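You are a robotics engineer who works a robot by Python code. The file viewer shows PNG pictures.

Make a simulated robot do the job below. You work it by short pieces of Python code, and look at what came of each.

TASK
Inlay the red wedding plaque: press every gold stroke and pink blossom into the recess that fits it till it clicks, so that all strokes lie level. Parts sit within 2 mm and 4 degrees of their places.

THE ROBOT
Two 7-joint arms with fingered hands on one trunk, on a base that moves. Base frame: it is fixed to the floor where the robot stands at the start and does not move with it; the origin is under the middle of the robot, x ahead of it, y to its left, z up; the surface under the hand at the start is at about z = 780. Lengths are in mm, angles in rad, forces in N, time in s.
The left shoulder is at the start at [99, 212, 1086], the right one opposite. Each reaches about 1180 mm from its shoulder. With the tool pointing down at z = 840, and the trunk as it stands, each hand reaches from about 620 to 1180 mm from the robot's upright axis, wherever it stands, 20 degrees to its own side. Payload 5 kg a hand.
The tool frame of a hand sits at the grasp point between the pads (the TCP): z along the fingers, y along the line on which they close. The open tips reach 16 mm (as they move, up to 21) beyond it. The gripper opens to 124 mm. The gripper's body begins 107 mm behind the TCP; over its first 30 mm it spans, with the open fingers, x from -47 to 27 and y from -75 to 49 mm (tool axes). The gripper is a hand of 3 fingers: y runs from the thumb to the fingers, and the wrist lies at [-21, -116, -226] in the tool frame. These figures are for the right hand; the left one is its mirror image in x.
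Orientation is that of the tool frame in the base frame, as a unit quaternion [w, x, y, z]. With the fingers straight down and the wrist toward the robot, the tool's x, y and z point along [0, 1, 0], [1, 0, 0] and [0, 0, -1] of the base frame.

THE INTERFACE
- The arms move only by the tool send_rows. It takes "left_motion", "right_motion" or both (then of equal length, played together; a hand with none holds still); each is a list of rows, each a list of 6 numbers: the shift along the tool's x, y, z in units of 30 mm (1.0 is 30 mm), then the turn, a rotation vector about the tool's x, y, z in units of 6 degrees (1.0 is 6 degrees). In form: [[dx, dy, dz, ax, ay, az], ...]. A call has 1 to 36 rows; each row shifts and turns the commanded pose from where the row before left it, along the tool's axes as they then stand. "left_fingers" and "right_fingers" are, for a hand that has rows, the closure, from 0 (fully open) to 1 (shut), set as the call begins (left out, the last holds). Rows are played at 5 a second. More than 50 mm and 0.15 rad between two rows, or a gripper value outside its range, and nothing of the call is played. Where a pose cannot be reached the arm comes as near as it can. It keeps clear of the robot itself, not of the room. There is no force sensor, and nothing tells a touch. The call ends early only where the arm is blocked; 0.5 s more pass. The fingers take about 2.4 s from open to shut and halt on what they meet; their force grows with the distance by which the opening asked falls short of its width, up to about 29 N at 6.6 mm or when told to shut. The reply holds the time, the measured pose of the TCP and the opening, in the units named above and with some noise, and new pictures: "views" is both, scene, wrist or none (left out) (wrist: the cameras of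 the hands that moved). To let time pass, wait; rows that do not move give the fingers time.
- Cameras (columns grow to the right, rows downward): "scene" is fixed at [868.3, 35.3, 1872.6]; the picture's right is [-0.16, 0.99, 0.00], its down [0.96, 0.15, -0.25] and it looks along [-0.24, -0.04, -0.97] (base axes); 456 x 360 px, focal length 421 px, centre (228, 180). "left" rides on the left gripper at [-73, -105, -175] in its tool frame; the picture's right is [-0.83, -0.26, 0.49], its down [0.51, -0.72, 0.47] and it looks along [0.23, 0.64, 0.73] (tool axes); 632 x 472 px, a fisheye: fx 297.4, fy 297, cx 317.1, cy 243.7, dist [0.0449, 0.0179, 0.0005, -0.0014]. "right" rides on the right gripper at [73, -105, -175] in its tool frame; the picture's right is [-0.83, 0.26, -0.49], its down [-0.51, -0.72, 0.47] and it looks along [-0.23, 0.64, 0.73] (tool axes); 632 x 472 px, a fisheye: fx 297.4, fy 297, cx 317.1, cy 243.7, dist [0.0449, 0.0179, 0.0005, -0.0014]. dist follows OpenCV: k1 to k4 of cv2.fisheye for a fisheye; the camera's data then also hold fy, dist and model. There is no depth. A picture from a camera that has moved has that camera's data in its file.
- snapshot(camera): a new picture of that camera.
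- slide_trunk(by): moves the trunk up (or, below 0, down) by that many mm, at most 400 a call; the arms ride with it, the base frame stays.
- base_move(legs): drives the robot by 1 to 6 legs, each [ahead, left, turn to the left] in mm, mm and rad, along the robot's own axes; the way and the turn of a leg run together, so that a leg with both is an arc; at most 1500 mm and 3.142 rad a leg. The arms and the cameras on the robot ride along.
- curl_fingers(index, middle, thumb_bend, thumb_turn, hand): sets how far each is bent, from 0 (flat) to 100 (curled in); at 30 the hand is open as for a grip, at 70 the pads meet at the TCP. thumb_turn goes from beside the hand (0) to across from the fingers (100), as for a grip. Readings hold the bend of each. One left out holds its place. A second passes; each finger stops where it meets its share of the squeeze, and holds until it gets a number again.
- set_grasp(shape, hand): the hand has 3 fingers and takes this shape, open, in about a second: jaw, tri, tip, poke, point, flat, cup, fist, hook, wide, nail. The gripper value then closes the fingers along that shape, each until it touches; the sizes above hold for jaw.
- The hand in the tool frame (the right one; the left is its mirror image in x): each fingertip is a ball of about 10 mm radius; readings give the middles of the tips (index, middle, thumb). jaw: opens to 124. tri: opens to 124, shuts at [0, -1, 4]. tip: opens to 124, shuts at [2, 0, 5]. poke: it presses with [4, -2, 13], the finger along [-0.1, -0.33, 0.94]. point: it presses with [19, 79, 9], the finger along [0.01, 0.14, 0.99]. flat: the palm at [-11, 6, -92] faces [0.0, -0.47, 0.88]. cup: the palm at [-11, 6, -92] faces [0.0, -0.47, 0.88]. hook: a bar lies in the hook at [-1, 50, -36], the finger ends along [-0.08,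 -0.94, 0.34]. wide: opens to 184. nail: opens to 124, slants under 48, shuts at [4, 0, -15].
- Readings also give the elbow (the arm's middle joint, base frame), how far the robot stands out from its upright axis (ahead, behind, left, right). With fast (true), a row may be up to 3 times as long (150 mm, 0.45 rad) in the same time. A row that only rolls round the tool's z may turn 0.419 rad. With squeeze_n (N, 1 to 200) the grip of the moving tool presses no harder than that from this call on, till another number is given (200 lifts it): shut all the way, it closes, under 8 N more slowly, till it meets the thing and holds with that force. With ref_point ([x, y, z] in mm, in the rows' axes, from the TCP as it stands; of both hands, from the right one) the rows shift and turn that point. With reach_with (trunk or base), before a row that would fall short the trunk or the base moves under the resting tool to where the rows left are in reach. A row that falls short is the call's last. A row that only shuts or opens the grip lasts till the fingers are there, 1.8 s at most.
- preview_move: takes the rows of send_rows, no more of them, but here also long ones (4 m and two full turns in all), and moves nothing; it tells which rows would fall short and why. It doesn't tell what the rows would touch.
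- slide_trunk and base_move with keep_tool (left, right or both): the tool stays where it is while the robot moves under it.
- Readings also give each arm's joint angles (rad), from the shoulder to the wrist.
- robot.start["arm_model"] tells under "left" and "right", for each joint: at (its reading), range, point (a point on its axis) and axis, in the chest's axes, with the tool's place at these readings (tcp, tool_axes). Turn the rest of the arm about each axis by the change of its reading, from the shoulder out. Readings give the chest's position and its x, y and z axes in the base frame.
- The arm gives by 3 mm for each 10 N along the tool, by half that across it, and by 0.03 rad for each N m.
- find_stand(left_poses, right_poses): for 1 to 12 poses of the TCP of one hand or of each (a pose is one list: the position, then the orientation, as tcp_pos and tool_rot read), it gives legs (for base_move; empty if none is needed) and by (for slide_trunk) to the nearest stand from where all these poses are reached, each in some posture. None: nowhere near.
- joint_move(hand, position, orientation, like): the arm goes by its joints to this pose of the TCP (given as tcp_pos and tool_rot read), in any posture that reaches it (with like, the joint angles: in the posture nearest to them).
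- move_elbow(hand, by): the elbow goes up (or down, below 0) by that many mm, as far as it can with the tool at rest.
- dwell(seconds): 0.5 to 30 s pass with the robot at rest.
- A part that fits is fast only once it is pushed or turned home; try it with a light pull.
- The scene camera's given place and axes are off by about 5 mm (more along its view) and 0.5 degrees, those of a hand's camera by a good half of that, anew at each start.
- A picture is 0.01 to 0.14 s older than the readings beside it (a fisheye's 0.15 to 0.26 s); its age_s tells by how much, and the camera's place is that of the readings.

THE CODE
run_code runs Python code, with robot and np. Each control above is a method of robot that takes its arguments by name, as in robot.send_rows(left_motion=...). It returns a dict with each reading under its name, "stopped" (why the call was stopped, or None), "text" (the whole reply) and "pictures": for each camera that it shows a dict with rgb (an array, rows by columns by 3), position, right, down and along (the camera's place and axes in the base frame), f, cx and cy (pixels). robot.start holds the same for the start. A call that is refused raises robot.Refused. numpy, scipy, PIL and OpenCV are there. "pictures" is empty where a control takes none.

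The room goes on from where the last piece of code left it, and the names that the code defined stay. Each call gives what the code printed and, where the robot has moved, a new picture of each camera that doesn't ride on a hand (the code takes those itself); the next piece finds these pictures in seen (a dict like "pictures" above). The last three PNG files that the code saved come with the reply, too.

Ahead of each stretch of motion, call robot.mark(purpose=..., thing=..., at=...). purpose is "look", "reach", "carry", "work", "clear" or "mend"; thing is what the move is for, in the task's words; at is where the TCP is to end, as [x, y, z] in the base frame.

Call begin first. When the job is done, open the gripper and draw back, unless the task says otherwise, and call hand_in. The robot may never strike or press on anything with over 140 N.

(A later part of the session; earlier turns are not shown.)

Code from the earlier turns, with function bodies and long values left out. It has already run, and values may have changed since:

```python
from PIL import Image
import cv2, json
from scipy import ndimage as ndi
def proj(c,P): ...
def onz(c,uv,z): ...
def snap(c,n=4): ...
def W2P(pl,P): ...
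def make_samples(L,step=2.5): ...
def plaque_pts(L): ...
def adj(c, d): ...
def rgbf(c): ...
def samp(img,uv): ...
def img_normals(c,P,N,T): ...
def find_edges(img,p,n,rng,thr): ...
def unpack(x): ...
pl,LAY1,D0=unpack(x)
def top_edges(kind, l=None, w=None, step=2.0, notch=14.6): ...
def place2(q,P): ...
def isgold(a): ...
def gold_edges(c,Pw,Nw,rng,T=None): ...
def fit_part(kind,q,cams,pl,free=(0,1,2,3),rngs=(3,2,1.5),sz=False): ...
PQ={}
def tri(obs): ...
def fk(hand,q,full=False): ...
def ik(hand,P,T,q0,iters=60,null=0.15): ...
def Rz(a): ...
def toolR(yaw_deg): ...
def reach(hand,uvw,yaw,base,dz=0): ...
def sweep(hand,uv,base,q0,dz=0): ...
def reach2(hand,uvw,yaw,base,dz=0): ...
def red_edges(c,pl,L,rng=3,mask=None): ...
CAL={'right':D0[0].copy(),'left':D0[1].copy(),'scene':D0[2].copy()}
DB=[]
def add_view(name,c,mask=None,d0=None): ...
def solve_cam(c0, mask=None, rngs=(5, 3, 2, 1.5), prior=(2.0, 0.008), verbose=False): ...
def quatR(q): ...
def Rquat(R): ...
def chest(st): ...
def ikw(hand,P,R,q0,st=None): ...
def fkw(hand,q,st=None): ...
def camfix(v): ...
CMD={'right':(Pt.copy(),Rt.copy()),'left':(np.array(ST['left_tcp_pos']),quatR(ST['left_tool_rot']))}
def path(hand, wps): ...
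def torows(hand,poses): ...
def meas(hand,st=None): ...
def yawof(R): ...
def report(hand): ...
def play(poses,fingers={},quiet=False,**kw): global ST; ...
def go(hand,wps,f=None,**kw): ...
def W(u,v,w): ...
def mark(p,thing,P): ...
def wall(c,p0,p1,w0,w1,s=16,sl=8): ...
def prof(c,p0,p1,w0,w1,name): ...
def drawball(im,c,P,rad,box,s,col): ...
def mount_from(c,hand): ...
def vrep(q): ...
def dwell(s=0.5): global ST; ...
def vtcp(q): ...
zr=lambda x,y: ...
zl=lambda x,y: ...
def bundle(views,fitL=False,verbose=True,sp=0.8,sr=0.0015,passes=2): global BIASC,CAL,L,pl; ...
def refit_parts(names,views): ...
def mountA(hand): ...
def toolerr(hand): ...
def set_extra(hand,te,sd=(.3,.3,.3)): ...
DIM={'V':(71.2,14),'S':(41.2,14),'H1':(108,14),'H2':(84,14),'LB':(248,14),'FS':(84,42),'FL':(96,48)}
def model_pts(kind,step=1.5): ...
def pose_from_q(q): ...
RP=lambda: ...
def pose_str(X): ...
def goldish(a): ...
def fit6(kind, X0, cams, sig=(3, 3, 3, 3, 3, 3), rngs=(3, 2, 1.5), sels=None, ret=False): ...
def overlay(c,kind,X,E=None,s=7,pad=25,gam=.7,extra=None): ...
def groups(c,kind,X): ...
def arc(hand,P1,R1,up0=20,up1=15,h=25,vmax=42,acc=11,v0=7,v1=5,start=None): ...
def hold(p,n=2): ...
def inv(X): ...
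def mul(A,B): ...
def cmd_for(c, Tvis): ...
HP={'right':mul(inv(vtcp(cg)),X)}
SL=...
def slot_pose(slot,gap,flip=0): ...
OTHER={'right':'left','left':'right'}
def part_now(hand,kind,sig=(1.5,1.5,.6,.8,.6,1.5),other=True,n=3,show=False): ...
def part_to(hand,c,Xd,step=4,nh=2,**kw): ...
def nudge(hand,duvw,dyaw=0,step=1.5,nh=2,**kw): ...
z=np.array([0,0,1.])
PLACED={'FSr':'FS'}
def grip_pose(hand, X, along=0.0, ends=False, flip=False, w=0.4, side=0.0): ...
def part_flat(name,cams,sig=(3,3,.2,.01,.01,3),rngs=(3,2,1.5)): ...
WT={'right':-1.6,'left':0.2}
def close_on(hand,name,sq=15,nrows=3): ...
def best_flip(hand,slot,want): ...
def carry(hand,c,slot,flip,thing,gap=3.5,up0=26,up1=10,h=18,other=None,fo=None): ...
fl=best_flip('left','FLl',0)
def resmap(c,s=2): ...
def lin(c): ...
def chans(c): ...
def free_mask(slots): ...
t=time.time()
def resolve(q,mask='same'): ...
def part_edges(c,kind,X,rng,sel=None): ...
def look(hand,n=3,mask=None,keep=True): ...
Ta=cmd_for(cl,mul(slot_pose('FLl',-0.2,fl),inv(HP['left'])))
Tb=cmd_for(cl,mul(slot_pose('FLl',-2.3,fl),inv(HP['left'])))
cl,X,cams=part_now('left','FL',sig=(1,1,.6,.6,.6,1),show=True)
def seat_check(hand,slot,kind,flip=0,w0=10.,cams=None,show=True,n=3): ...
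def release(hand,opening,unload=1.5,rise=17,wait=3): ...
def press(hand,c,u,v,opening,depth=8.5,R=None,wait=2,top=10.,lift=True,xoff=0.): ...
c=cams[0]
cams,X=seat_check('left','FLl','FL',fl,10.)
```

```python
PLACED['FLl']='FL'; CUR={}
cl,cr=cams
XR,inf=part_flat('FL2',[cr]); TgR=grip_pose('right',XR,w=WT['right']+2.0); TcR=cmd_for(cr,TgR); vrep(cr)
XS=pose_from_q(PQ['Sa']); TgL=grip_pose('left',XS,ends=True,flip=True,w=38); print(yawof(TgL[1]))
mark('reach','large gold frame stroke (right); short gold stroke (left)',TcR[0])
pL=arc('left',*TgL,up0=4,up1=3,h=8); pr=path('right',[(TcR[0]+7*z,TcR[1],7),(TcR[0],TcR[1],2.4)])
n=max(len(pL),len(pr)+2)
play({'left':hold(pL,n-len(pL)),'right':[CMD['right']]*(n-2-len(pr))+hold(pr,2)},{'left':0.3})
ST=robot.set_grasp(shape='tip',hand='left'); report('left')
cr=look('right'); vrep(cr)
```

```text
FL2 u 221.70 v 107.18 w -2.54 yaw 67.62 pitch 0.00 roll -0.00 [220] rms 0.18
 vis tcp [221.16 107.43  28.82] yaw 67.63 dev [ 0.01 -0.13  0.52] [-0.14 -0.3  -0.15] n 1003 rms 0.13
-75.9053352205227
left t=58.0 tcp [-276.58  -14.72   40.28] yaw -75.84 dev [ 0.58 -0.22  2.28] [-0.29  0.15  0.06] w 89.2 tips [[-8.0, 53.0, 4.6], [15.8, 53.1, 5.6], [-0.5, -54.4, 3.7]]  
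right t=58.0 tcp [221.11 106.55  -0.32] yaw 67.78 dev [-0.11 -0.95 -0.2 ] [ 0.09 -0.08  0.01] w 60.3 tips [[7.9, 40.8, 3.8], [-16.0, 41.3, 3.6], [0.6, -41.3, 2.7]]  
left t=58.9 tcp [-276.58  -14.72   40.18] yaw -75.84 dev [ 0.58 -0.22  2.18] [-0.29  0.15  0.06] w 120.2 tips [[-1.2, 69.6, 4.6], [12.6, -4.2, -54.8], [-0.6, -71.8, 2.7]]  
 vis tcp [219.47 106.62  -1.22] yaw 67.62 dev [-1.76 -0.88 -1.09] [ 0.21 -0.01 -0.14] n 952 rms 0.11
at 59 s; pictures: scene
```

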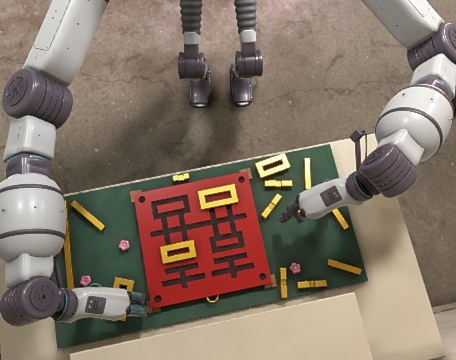

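```python
def settle_to(hand,c,Tv,tol=(1.2,0.45),tries=2,nh=1):
    for i in range(tries):
        P,R=vtcp(c); d=Tv[0]-P
        if np.hypot(d[0],d[1])<tol[0] and abs(d[2])<tol[1]: break
        Tc=cmd_for(c,Tv); play({hand:hold(path(hand,[(Tc[0],Tc[1],3)]),nh)},quiet=True); c=look(hand,2,keep=False); vrep(c)
    return c
cr=settle_to('right',cr,TgR)
cr,X=close_on('right','FL2',nrows=2)
```

```text
vis tcp [221.21 107.39  -0.3 ] yaw 67.62 dev [-1.79 -0.87 -1.8 ] [ 0.05  0.24 -0.15] n 950 rms 0.12
 vis tcp [221.21 107.59   0.79] yaw 67.67 dev [-1.82 -0.65 -1.41] [-0.06 -0.04 -0.11] n 961 rms 0.11
right t=63.0 tcp [222.08 108.     1.48] yaw 67.66 dev [-0.95 -0.24 -0.72] [-0.07 -0.1  -0.11] w 43.5 tips [[8.7, 31.4, 4.8], [-16.5, 32.1, 4.8], [-0.1, -32.5, 3.2]]  
 vis tcp [221.24 107.67   0.62] yaw 67.64 dev [-1.79 -0.57 -1.58] [-0.   -0.04 -0.14] n 961 rms 0.12
FL2 u 220.90 v 107.32 w -2.55 yaw 67.66 pitch -0.00 roll -0.32 [181] rms 0.22
 in hand [0.47 0.19 3.17]
at 65 s; pictures: scene, a.png
```

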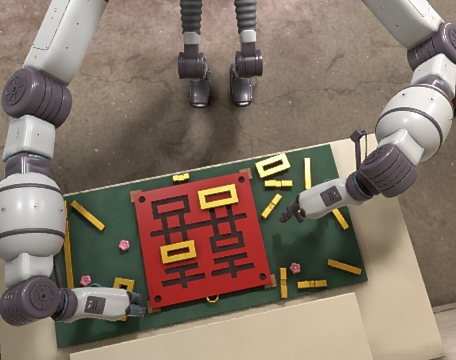

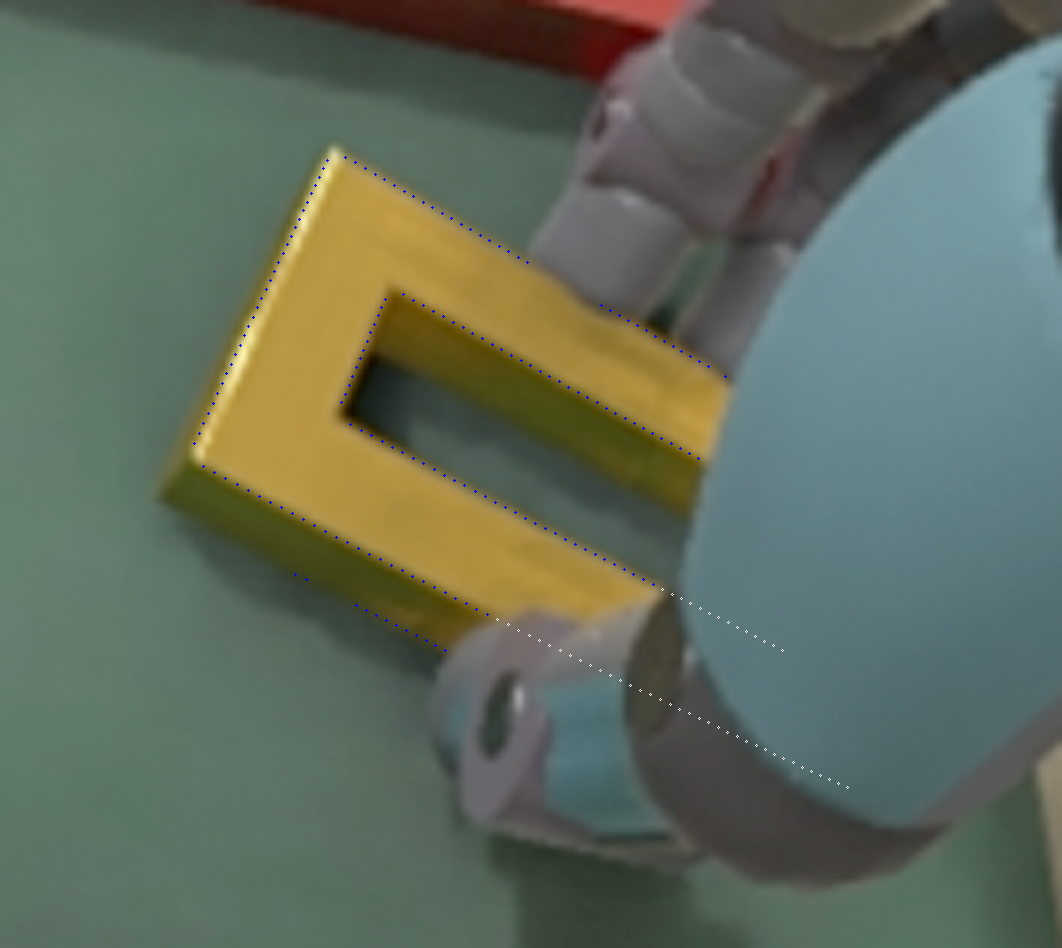

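```python
def carry(hand,c,slot,flip,thing,gap=3.5,up0=32,up1=14,h=10,other=None,fo=None,dev0=None,nh=3):
    Tv=mul(slot_pose(slot,gap,flip),inv(HP[hand])); Tc=cmd_for(c,Tv)
    if dev0 is not None: Tc=(Tv[0]-RP()@np.array(dev0,float),Tc[1])
    mark('carry',thing,Tc[0])
    p=arc(hand,*Tc,up0=up0,up1=up1,h=h); d={hand:hold(p,nh)}
    if other is not None: d[OTHER[hand]]=hold(other,2)
    return play(d,{OTHER[hand]:fo})
fl=best_flip('right','FLr',0); CUR={'FLr':'FL'}
carry('right',cr,'FLr',fl,'large gold frame stroke (right)',gap=3.5,other=[CMD['left']],fo=0.56,dev0=(-.7,.3,-1.8))
cr,X,cams=part_now('right','FL',sig=(2,2,.6,.8,.8,2),show=True)
```

```text
right t=68.5 tcp [ 63.8  -93.74  23.28] yaw 0.27 dev [ 0.7  -1.34 -0.69] [0.26 0.24 0.16] w 42.8 tips [[8.7, 31.4, 4.8], [-16.5, 32.1, 4.8], [1.6, -32.4, 3.8]]  
left t=68.5 tcp [-276.55  -14.63   40.08] yaw -75.95 dev [ 0.62 -0.13  2.08] [-0.29  0.15 -0.05] w 55.1 tips [[0.0, 34.9, 4.6], [13.1, -3.5, -56.9], [0.0, -38.1, 2.4]]  
 vis tcp [ 62.67 -93.16  21.93] yaw 0.37 dev [-0.44 -0.76 -2.04] [0.21 0.19 0.25] n 739 rms 0.09
 part u 62.27 v -93.58 w 18.78 yaw -0.34 pitch 0.21 roll 0.02 gap 3.28 [190, 308] rms 0.19 slip [ 0.07 -0.61  0.01] [ 0.16 -0.07 -0.72]
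at 69 s; pictures: scene, a.png, b.png
```

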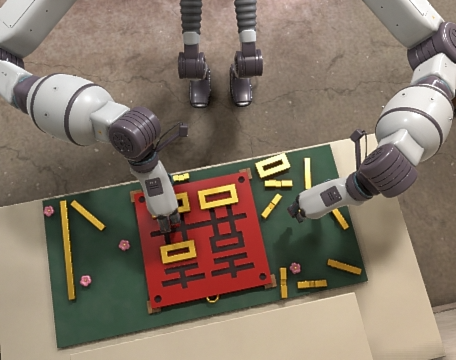

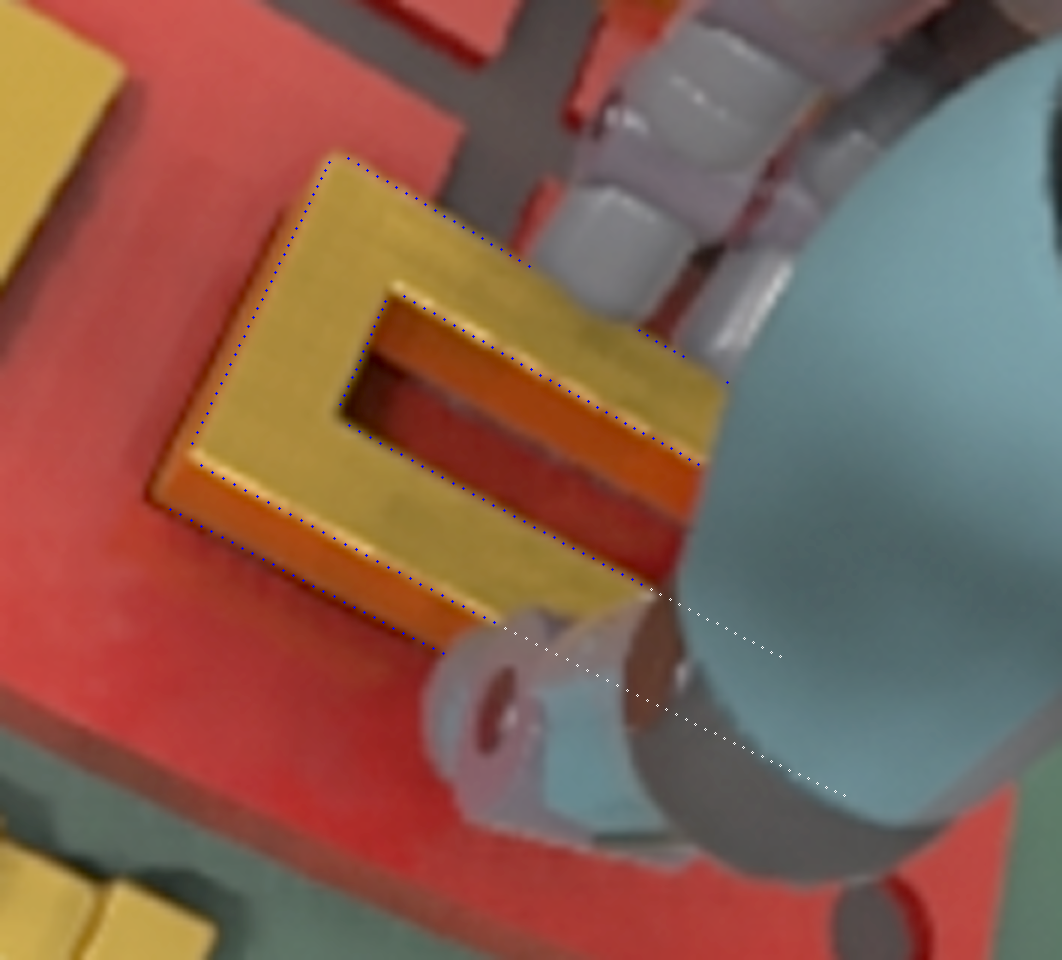

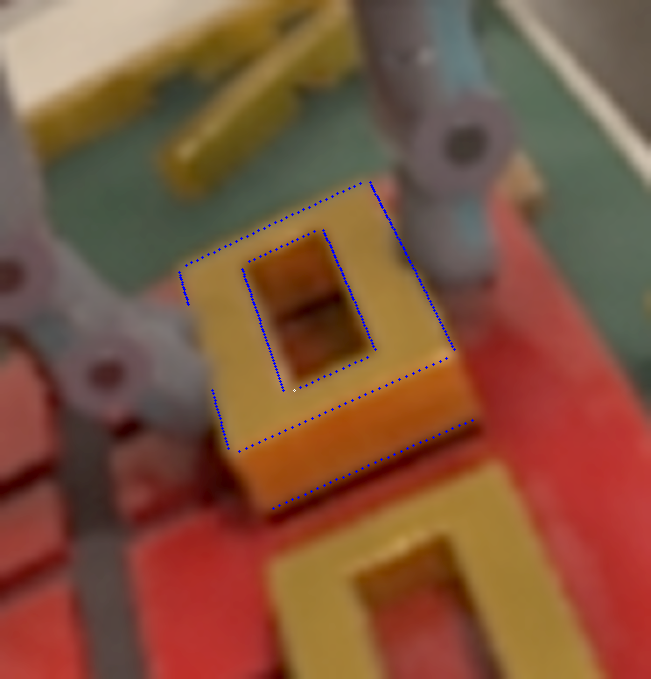

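```python
def slot_err(X,slot,flip,kind):
    D=mul(inv(slot_pose(slot,0,flip)),X); l,w=DIM[kind]
    C=np.array([[sx*l/2,sy*w/2,-15.5] for sx in (-1,1) for sy in (-1,1)]); E=(D[0]+C@D[1].T)-C
    return np.abs(E[:,:2]).max(),E[:,2].min(),E[:,2].max()
def go_gap(hand,c,slot,fl,gap,via=None,step=1.5,nh=2):
    Tb=cmd_for(c,mul(slot_pose(slot,gap,fl),inv(HP[hand]))); p=[]
    if via is not None:
        Ta=cmd_for(c,mul(slot_pose(slot,via,fl),inv(HP[hand]))); p=path(hand,[(Ta[0],Ta[1],4),(Tb[0],Tb[1],step)])
    else: p=path(hand,[(Tb[0],Tb[1],step)])
    play({hand:hold(p,nh)},quiet=True)
def step_to(hand,c,slot,kind,fl,gap,via=None,sig=(1,1,.5,.6,.6,1),step=1.5,nh=2):
    go_gap(hand,c,slot,fl,gap,via,step,nh); c,X,cams=part_now(hand,kind,sig=sig,show=True); print('  corner err %.2f, gap %.2f..%.2f'%slot_err(X,slot,fl,kind)); return c,X,cams
cr,X,cams=step_to('right',cr,'FLr','FL',fl,0.4,step=2)
if slot_err(X,'FLr',fl,'FL')[0]<1.2:
    mark('work','large gold frame stroke (right)',CMD['right'][0]-3*z)
    cr,X,cams=step_to('right',cr,'FLr','FL',fl,-2.8,via=0.2)
```

```text
vis tcp [ 61.6  -91.07  20.47] yaw 0.41 dev [-1.17 -0.35 -0.62] [-0.06  0.14 -0.05] n 734 rms 0.08
 part u 61.20 v -91.56 w 17.42 yaw -0.28 pitch -0.25 roll -0.13 gap 1.92 [187, 309] rms 0.19 slip [-0.03 -0.06  0.11] [-0.08  0.01  0.02]
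  corner err 0.80, gap 1.65..2.19
 vis tcp [ 62.33 -90.76  16.12] yaw 0.88 dev [-1.21  0.3  -0.25] [0.08 0.3  0.15] n 733 rms 0.09
 part u 61.92 v -91.49 w 12.85 yaw 0.06 pitch 0.13 roll 0.03 gap -2.65 [161, 280] rms 0.19 slip [ 0.01 -0.23 -0.23] [ 0.13 -0.06 -0.14]
  corner err 0.47, gap -2.77..-2.53
at 71 s; pictures: scene, a.png, b.png
```

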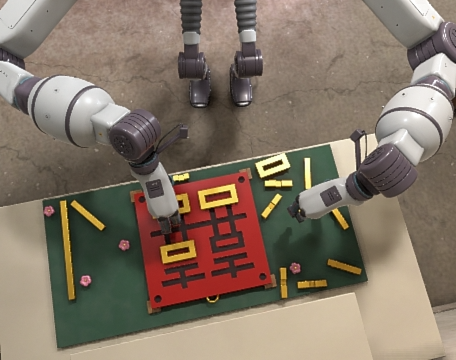

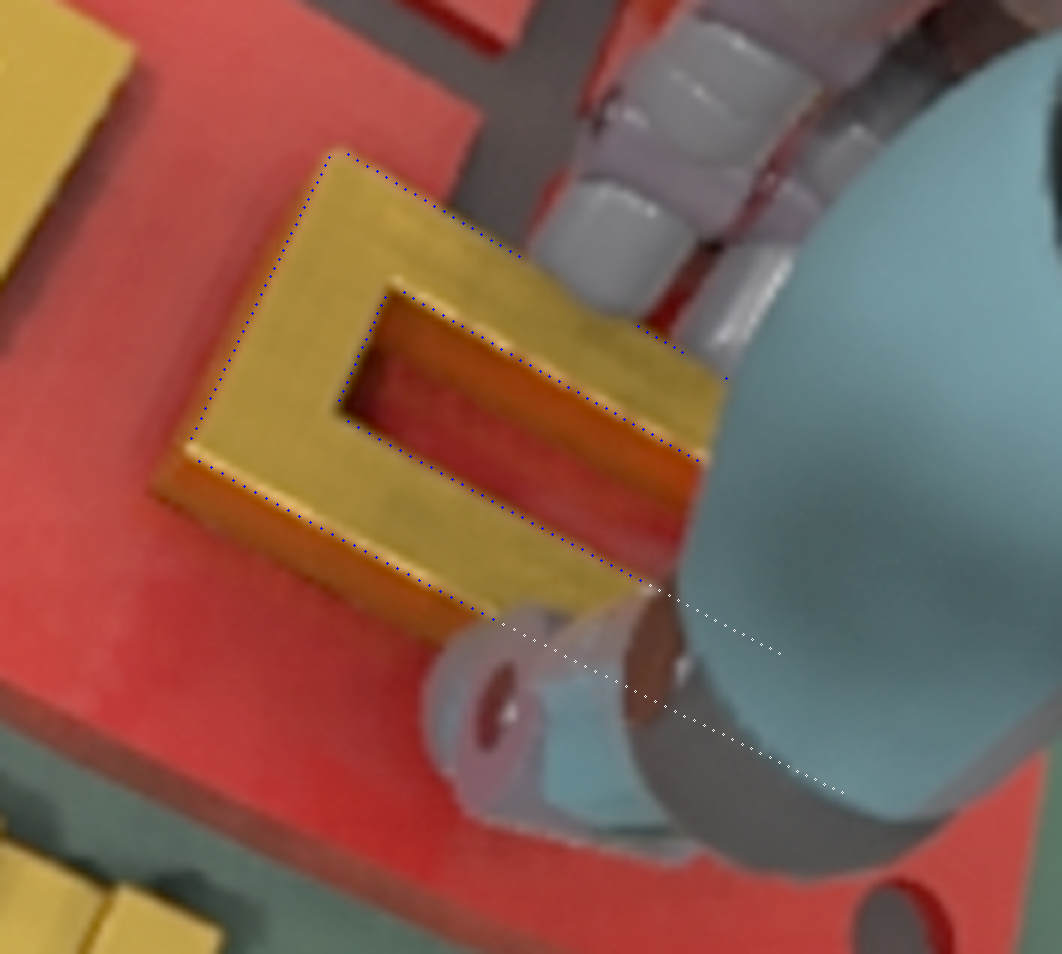

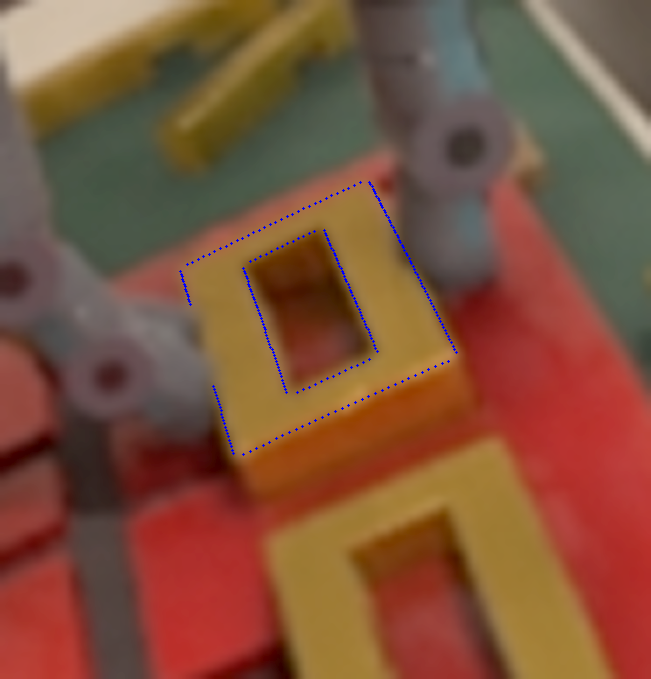

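```python
def finish(hand,slot,kind,fl,op_rel,op_press,uv=None,xoff=0.,dev0=None,wait=4,unload=1.0,depth=8.5):
    release(hand,op_rel,unload=unload)
    cams,X=seat_check(hand,slot,kind,fl,10.6,n=2); c=cams[0]
    e,g0,g1=slot_err(X,slot,fl,kind)
    if g1>-3.5 or e>1.3: print('NOT IN',e,g0,g1); return cams,X
    c['dev0']=np.array(dev0 if dev0 is not None else ((-.6,.2,-1.5) if hand=='right' else (0,0,.4)),float)
    u,v=uv or SL[slot][:2]; mark('work','press %s home'%slot_name(slot),W(u,v,27))
    press(hand,c,u,v,op_press,wait=wait,xoff=xoff,depth=depth)
    cams,X=seat_check(hand,slot,kind,fl,10.)
    return cams,X
def slot_name(s): return 'pink blossom' if s[0]=='B' else 'gold stroke'
cams,X=finish('right','FLr','FL',fl,57,14,xoff=2)
```

```text
right t=72.4 tcp [ 62.59 -91.26  33.38] yaw 0.85 dev [-0.94 -0.2  -0.99] [0.01 0.3  0.11] w 57.5 tips [[9.4, 38.8, 5.0], [-15.9, 38.1, 4.9], [0.5, -39.2, 4.3]]  
FLr u 61.89 v -91.64 w 10.47 yaw 0.22 pitch -0.00 roll 0.17 [195, 308] rms 0.17 sd [0.11 0.24 0.14]
right t=75.7 tcp [ 60.1  -91.08  35.78] yaw 0.85 dev [-0.44  0.55 -0.12] [0.02 0.1  0.26] w 15.4 tips [[8.0, 17.4, 5.4], [-15.3, 16.7, 5.1], [0.2, -18.0, 2.7]]  
FLr u 62.08 v -91.99 w 9.37 yaw 0.14 pitch -0.19 roll 0.22 [172, 214] rms 0.22 sd [0.13 0.29 0.18]
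at 76 s; pictures: scene, a.png, b.png
```

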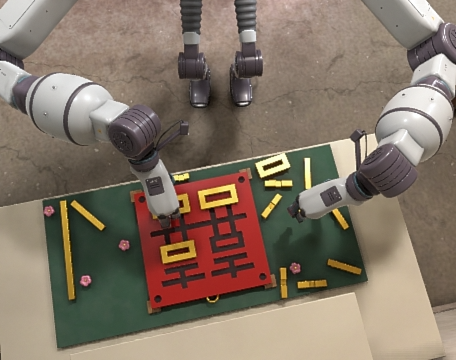

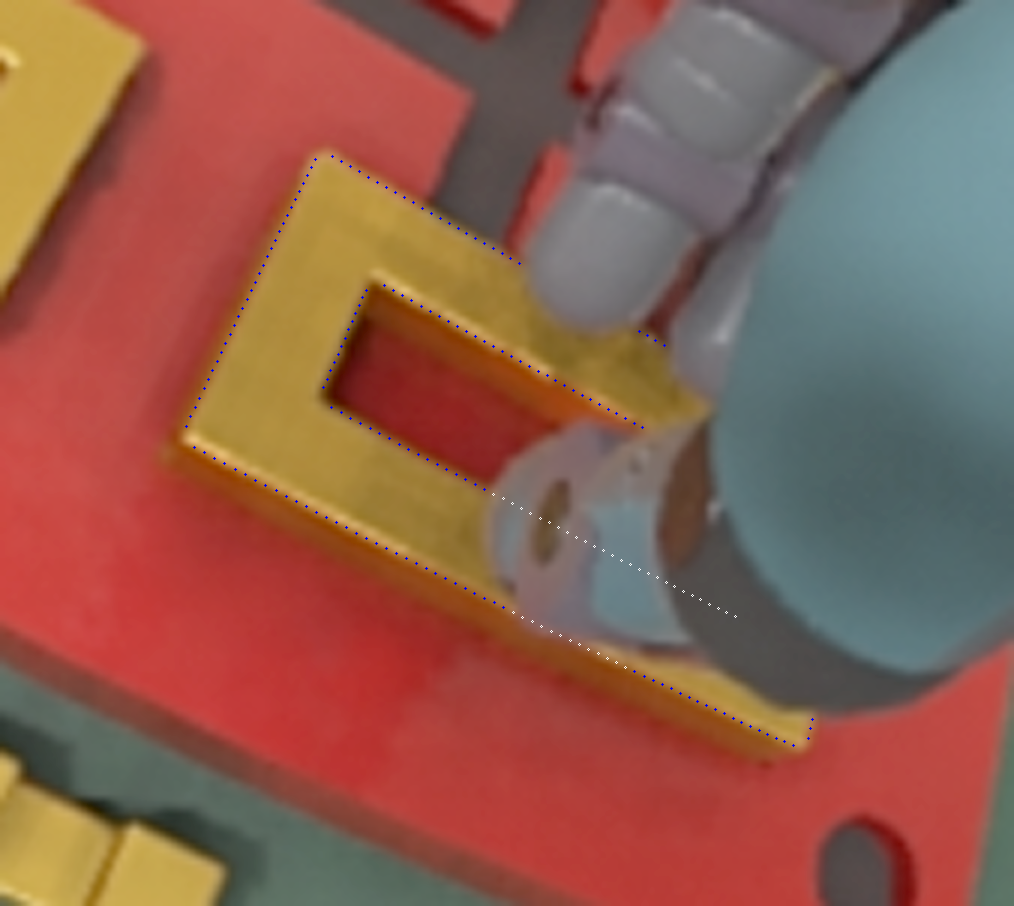

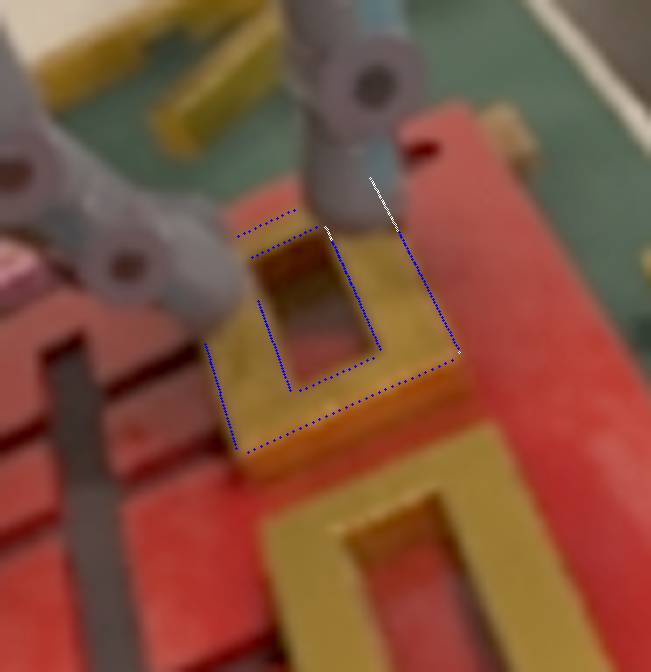

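```python
PLACED['FLr']='FL'; CUR={}
cr,cl=cams
BQ={'B1':[-216.5,120.5],'B2':[297,46],'B3':[191,-21],'B4':[367,-146]}
def crop_at(c,P,half_mm=26,out=330,gam=.7):
    d=P-c['position']; dist=np.linalg.norm(d); d/=dist; a=np.cross(d,[0,0,1.]); a/=np.linalg.norm(a); b=np.cross(d,a)
    t=np.linspace(-half_mm,half_mm,out); B_,A_=np.meshgrid(t,t,indexing='ij')
    im=samp(rgbf(c),proj(c,P+A_[...,None]*a+B_[...,None]*b)); im=(255*(np.clip(im,0,255)/255)**gam).astype(np.uint8)
    cv2.putText(im,'%d mm el %d'%(dist,np.degrees(np.arcsin(-d[2]))),(4,14),0,.5,(255,255,255),1); cv2.drawMarker(im,(out//2,out//2),(0,255,255),cv2.MARKER_CROSS,8,1)
    return im
def bead(c,P,rng=7):
    p=proj(c,P); h,w=c['rgb'].shape[:2]
    if not(12<p[0]<w-12 and 12<p[1]<h-12): return None
    im=rgbf(c); x0,y0=int(p[0])-rng-4,int(p[1])-rng-4; sub=im[y0:y0+2*rng+9,x0:x0+2*rng+9]
    Y=sub[...,1]-sub[...,2]; pink=(sub[...,2]>sub[...,1]+5)&(sub[...,0]>1.25*sub[...,1])&(sub[...,0]>120)
    if pink.mean()<.25: return None
    lab,n=ndi.label(Y>12); best=None
    for i in range(1,n+1):
        m=lab==i; ring=ndi.binary_dilation(m,iterations=3)&~ndi.binary_dilation(m,iterations=1)
        if m[0].any() or m[-1].any() or m[:,0].any() or m[:,-1].any() or pink[ring].mean()<.6: continue
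        mm=ndi.binary_dilation(m,iterations=1); wv=np.clip((Y+12)/50,0,1)*mm; cy,cx=ndi.center_of_mass(wv)
        if best is None or m.sum()>best[1]: best=(np.array([x0+cx,y0+cy]),wv.sum())
    return best
AC=[camfix(v) for v in DB]; tiles=[]
for k,(u,v) in BQ.items():
    P=W(u,v,0); obs=[(c,b[0]) for c in AC for b in [bead(c,P)] if b is not None]
    X,rr=tri(obs); print(k,len(obs),W2P(pl,X),np.abs(np.array(rr)).mean()); BQ[k]=list(W2P(pl,X))
P=W(*BQ['B3']); vs=[(np.degrees(np.arcsin((c['position'][2]-P[2])/np.linalg.norm(c['position']-P))),np.linalg.norm(c['position']-P),i) for i,c in enumerate(AC) if bead(c,P) is not None or c['cam']=='left']
vs.sort(); print(np.round(vs))
idx=[int(v[2]) for v in vs]; pick=[idx[i] for i in np.linspace(0,len(idx)-1,15).astype(int)]
t=[crop_at(AC[i],P) for i in pick]
Image.fromarray(np.vstack([np.hstack(t[i:i+5]) for i in (0,5,10)])).save('a.png')
```

```text
B1 6 [-215.37  122.86   -3.26] 0.049999999999999996
B2 9 [299.39  47.15  -3.35] 0.1111111111111111
B3 19 [193.22 -20.2   -3.05] 0.05526315789473685
Traceback (most recent call last):
  File "code53", line 27, in <module>
    X,rr=tri(obs); print(k,len(obs),W2P(pl,X),np.abs(np.array(rr)).mean()); BQ[k]=list(W2P(pl,X))
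         ~~~^^^^^
  File "code7", line 53, in tri
    X=np.linalg.solve(A,b); return X,[np.round(proj(c,X)-uv,1) for c,uv in obs]
numpy.linalg.LinAlgError: Singular matrix
at 76 s; pictures: none, as the robot has not moved
```

```python
S2=snap('scene',6); S2['cam']='scene'; S2c=adj(S2,CAL['scene'])
P=W(369,-145,-3); t4=[crop_at(c,P) for c in (AC[0],AC[2],S2c)]
print([bead(c,P,5) for c in (AC[0],AC[2],S2c)])
P=W(*BQ['B3']); inim=lambda c:(lambda p:20<p[0]<612 and 20<p[1]<452)(proj(c,P))
vs=[(np.degrees(np.arcsin((c['position'][2]-P[2])/np.linalg.norm(c['position']-P))),np.linalg.norm(c['position']-P),i) for i,c in enumerate(AC) if inim(c) and c['cam']!='scene']
vs.sort()
idx=[int(v[2]) for v in vs]; pick=[idx[i] for i in np.linspace(0,len(idx)-1,12).astype(int)]
t=[crop_at(AC[i],P) for i in pick]+t4
Image.fromarray(np.vstack([np.hstack(t[i:i+5]) for i in (0,5,10)])).save('a.png')
P=W(*BQ['B1']); vs=[(np.linalg.norm(c['position']-P),i) for i,c in enumerate(AC) if inim(c) and c['cam']=='right']; vs.sort()
t=[crop_at(AC[int(v[1])],P,out=400) for v in [vs[i] for i in np.linspace(0,len(vs)-1,8).astype(int)]]
Image.fromarray(np.vstack([np.hstack(t[i:i+4]) for i in (0,4)])).save('b.png')
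```

```text
[(array([378.54, 400.91]), np.float32(8.4800005)), (array([384.95, 410.36]), np.float32(7.1600003)), None]
at 76 s; pictures: a.png, b.png
```

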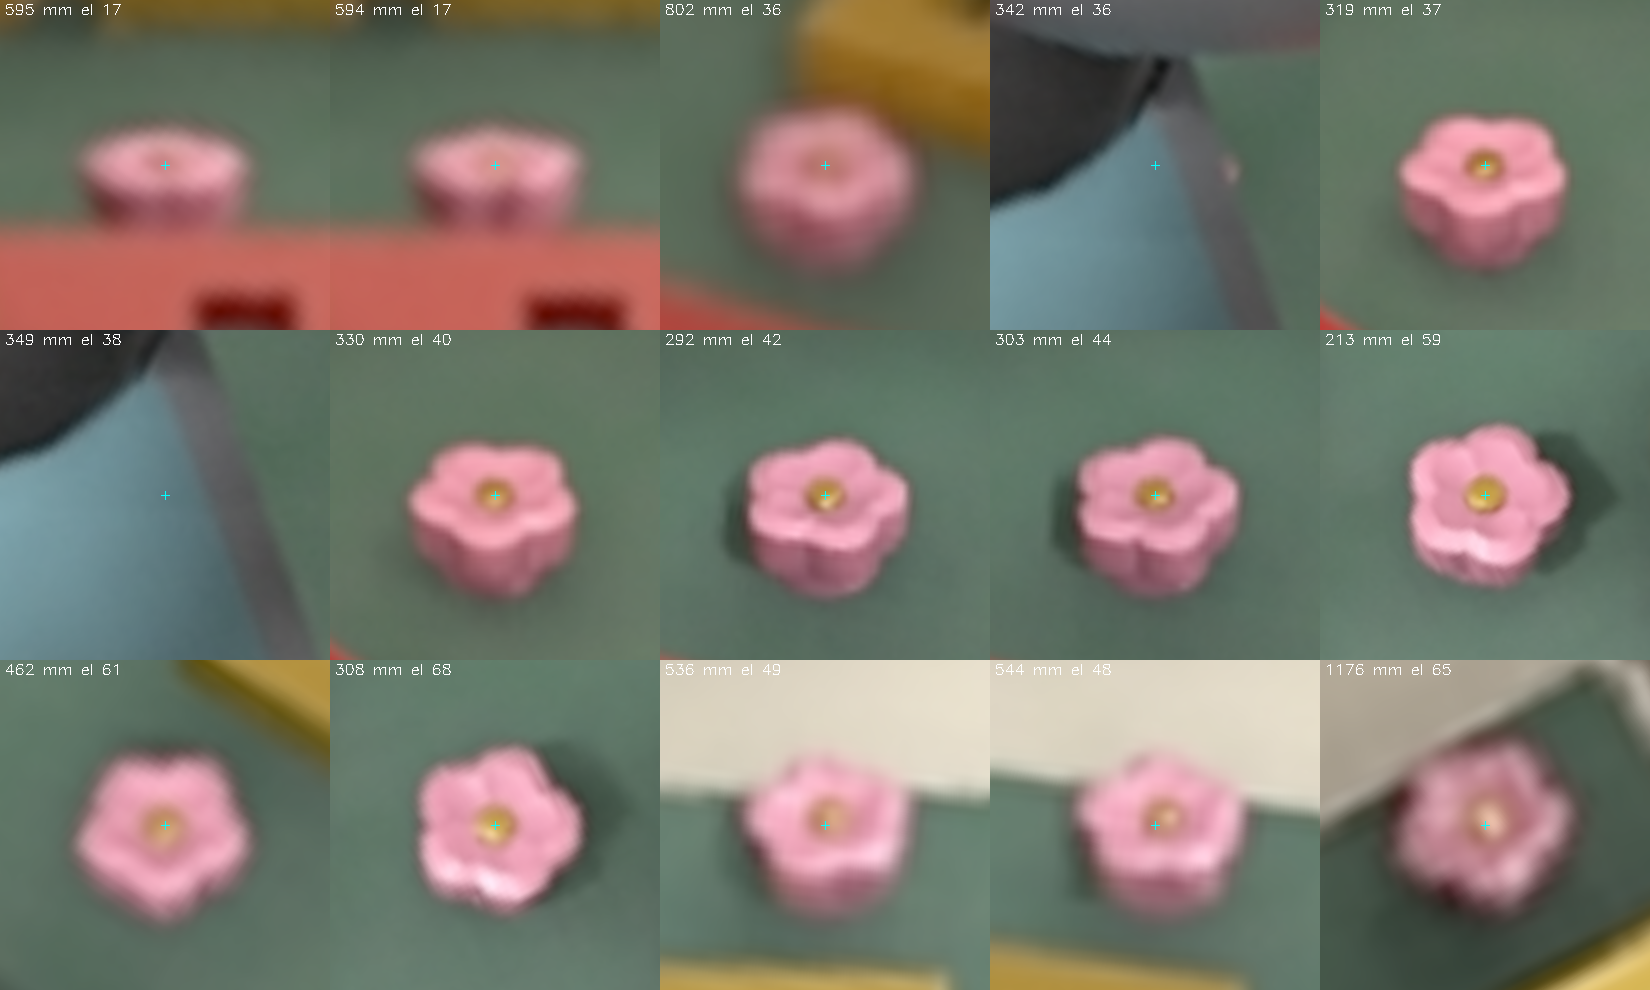

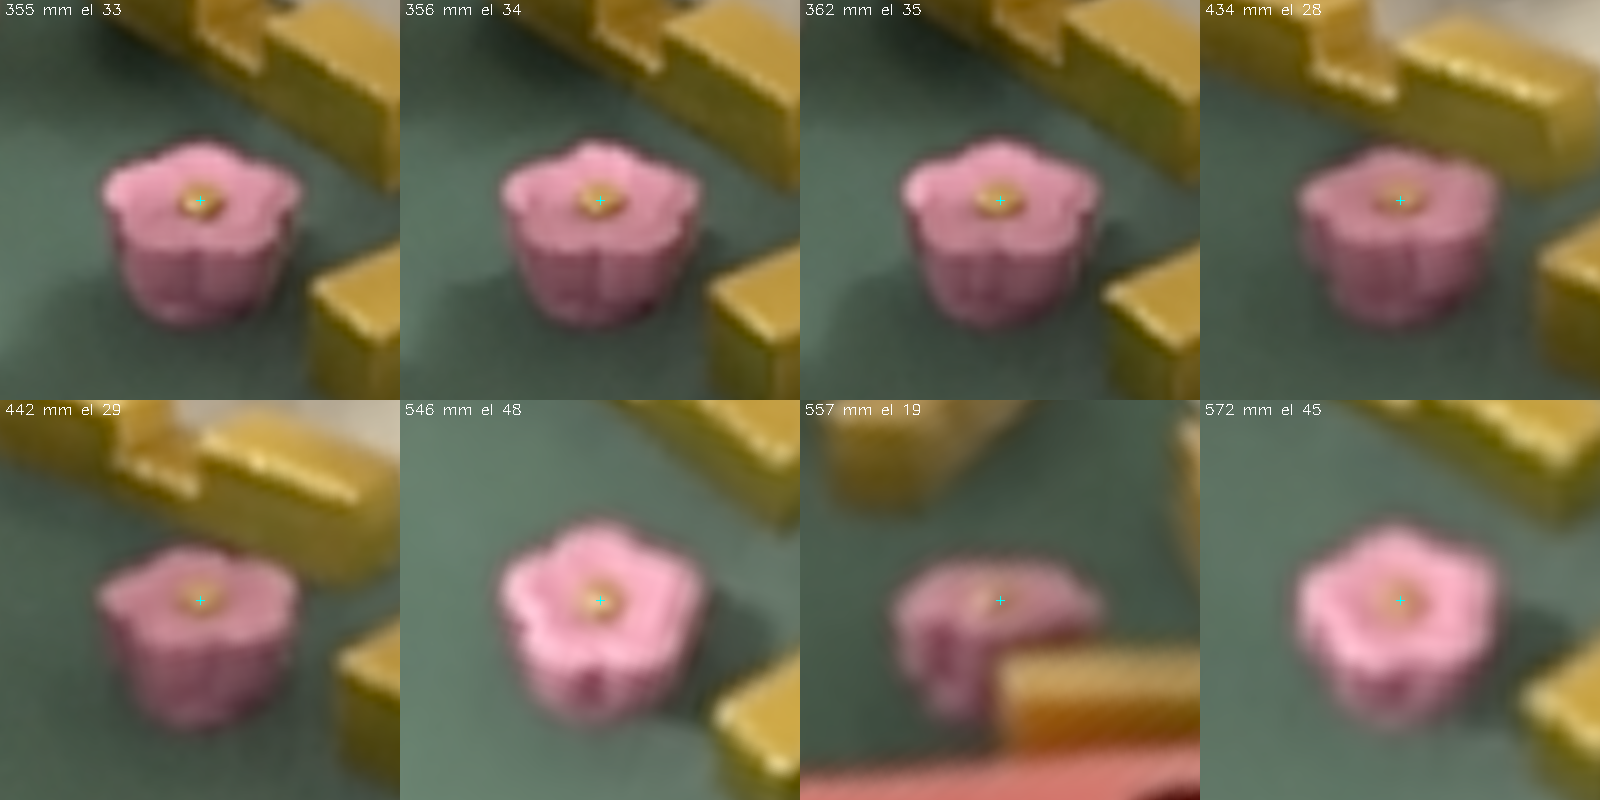

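```python
BQ['B4']=list(W2P(pl,onz(AC[0],bead(AC[0],W(369,-145,-3),5)[0],pl[2]-3.1)))
def petal_phase(c,P):
    a=np.radians(np.arange(0,360,3.)); rr=np.arange(10.5,13.6,.5)
    Q=P+np.array([0,0,0.3])+(RP()@np.stack([np.outer(np.cos(a),rr).ravel(),np.outer(np.sin(a),rr).ravel(),np.zeros(a.size*rr.size)])).T
    s=samp(rgbf(c),proj(c,Q).reshape(len(a),len(rr),2))[...,0].mean(1); f=np.sum((s-s.mean())*np.exp(5j*a))
    return np.degrees(np.angle(f))/5%72,abs(f)/len(a)
BPH={}
for k in BQ:
    P=W(*BQ[k]); o=[petal_phase(c,P) for c in AC+[S2c] if c['cam']=='scene' or bead(c,P,5) is not None]
    f=sum(m*np.exp(5j*np.radians(p)) for p,m in o); BPH[k]=np.degrees(np.angle(f))/5%72; print(k,np.round(BQ[k],1),round(BPH[k],1),np.round([p for p,m in o]))
def blossom_yaw(k,want):
    # pinch axis through a petal and the valley across from it
    ys=BPH[k]-90+36*np.arange(-10,11); return ys[np.argmin(np.abs(ys-want))]
yb=blossom_yaw('B3',45); print(yb)
Tb=(W(BQ['B3'][0],BQ['B3'][1],36),toolR(yb))
mark('reach','pink blossom',Tb[0]-34*z)
play({'right':arc('right',*Tb,up0=3,up1=2,h=6)},{'right':0.4})
ST=robot.set_grasp(shape='tip',hand='right'); report('right')
cl=look('left'); vrep(cl); cr=look('right'); vrep(cr)
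XS,inf=part_flat('Sa',[cl,cr]); Image.fromarray(overlay(cl,'S',XS,inf['E'][0],pad=50)).save('a.png')
Image.fromarray(np.hstack([cl['rgb'],cr['rgb']])).save('c.png')
```

```text
B1 [-215.4  122.9   -3.3] 60.2 [60. 60. 60. 59. 61. 61. 60. 61. 61. 60.]
B2 [299.4  47.1  -3.4] 14.7 [14. 13. 13. 14. 15. 17. 15. 16. 17. 15. 15. 15. 13.]
B3 [193.2 -20.2  -3. ] 2.9 [2. 1. 3. 6. 3. 3. 3. 4. 3. 3. 3. 3. 3. 2. 3. 3. 3. 3. 3. 3. 0.]
B4 [ 370.7 -145.8   -3.1] 13.9 [12. 12. 14. 15. 14. 14. 14. 15. 14.]
56.92370613264117
right t=78.2 tcp [192.58 -20.29  36.88] yaw 56.75 dev [-0.63 -0.09  0.88] [ 0.24  0.09 -0.17] w 73.1 tips [[8.3, 47.5, 4.6], [-14.7, 46.1, 4.9], [-0.5, -48.0, 4.7]]  
right t=79.1 tcp [192.75 -20.14  36.58] yaw 56.75 dev [-0.47  0.06  0.58] [ 0.11 -0.01 -0.17] w 116.0 tips [[1.5, 70.4, 2.7], [-13.2, -4.5, -53.5], [-0.6, -71.6, 1.6]]  
 vis tcp [-277.4   -14.99   40.32] yaw -75.90 dev [-0.23 -0.49  2.32] [-0.27  0.09  0.01] n 806 rms 0.12
 vis tcp [191.98 -20.88  34.74] yaw 56.59 dev [-1.23 -0.68 -1.26] [ 0.14 -0.02 -0.33] n 836 rms 0.13
Sa u -278.06 v -14.30 w -2.54 yaw 14.22 pitch -0.00 roll 0.00 [50, 68] rms 0.27
at 81 s; pictures: scene, a.png, c.png
```

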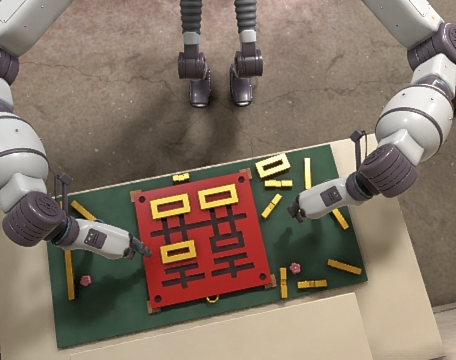

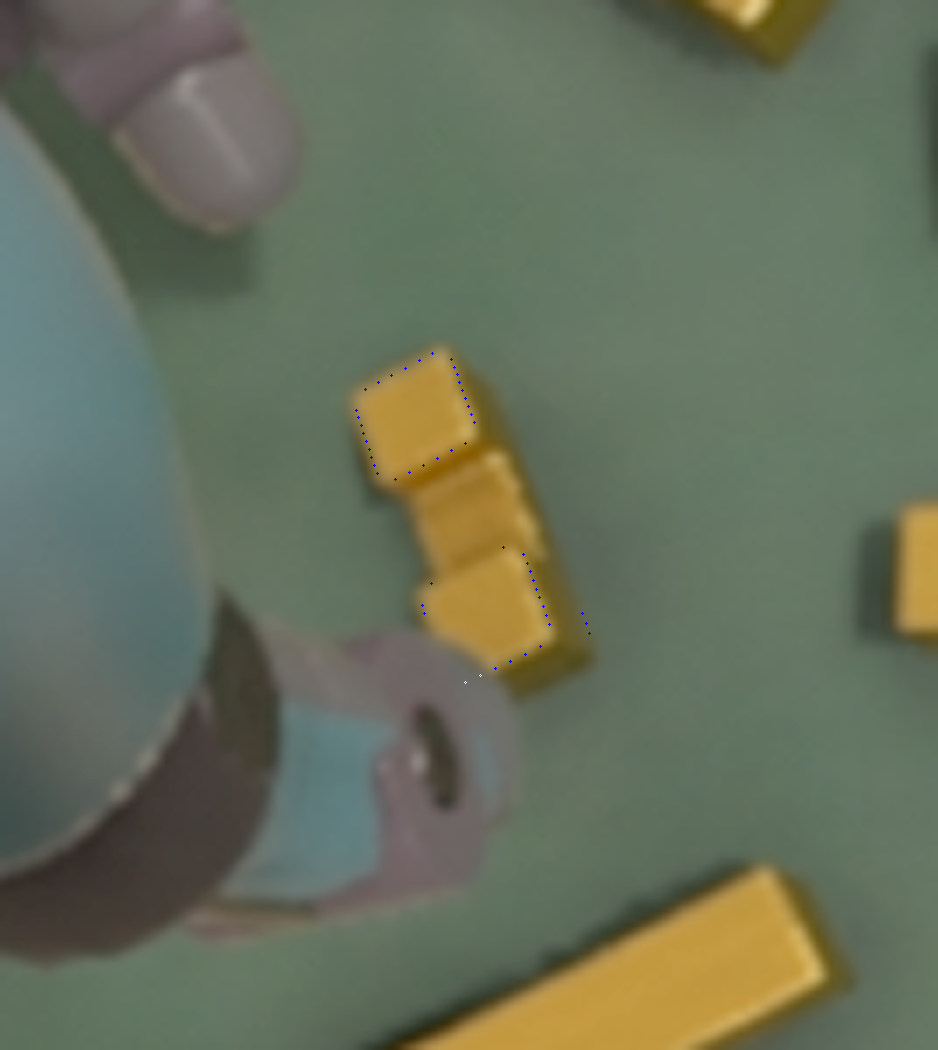

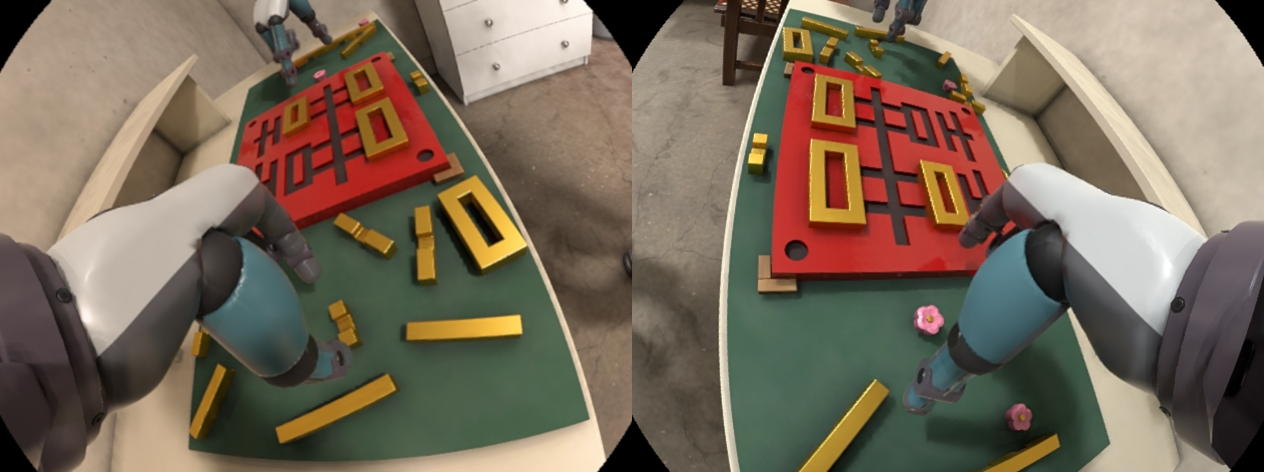

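```python
def settle_to(hand,c,Tv,tol=(1.2,0.6),tries=2,nh=2):
    for i in range(tries):
        P,R=vtcp(c); d=Tv[0]-P
        if np.hypot(d[0],d[1])<tol[0] and abs(d[2])<tol[1]: break
        Tc=cmd_for(c,Tv); play({hand:hold(path(hand,[(Tc[0],Tc[1],3)]),nh)},quiet=True); c=look(hand,2,keep=False); vrep(c)
    return c
def descend(hand,c,Tv,thing,fo=None,above=1.0,tol=(1.2,0.6)):
    # ends a little high, so that any last correction still goes downward
    Tc=cmd_for(c,(Tv[0]+above*z,Tv[1])); mark('reach',thing,Tv[0])
    p=hold(path(hand,[(Tc[0]+16*z,Tc[1],12),(Tc[0]+5*z,Tc[1],6),(Tc[0],Tc[1],2.6)]) if (CMD[hand][0]-Tc[0])[2]>18 else path(hand,[(Tc[0],Tc[1],4)]),2)
    d={hand:p}
    if fo is not None: d[OTHER[hand]]=[CMD[OTHER[hand]]]
    play(d,{OTHER[hand]:fo},quiet=True); c=look(hand,2,keep=False); vrep(c)
    return settle_to(hand,c,Tv,tol=tol)
TgL=grip_pose('left',XS,ends=True,flip=True,w=WT['left']+2.0); TgL=(TgL[0]+TgL[1]@[0,0.8,0],TgL[1])
cl=descend('left',cl,TgL,'short gold stroke (left)',fo=0.68)
cl,X=close_on('left','Sa',nrows=2,sq=12)
```

```text
vis tcp [-276.2   -14.23    1.95] yaw -75.89 dev [ 0.36 -0.74  1.57] [-0.03 -0.15 -0.1 ] n 790 rms 0.13
left t=84.6 tcp [-275.38  -14.64    2.08] yaw -75.95 dev [ 1.19 -1.15  1.69] [ 0.01 -0.06 -0.17] w 39.5 tips [[-1.0, 27.5, 5.2], [12.7, -5.1, -62.5], [-1.1, -28.3, 3.5]]  
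 vis tcp [-276.26  -14.25    2.  ] yaw -75.88 dev [ 0.3  -0.77  1.61] [-0.03 -0.15 -0.1 ] n 788 rms 0.13
Sa u -276.03 v -14.11 w -2.48 yaw 13.81 pitch 0.00 roll 0.01 [53] rms 0.16
 in hand [0.05 0.27 4.48]
at 85 s; pictures: scene, a.png
```

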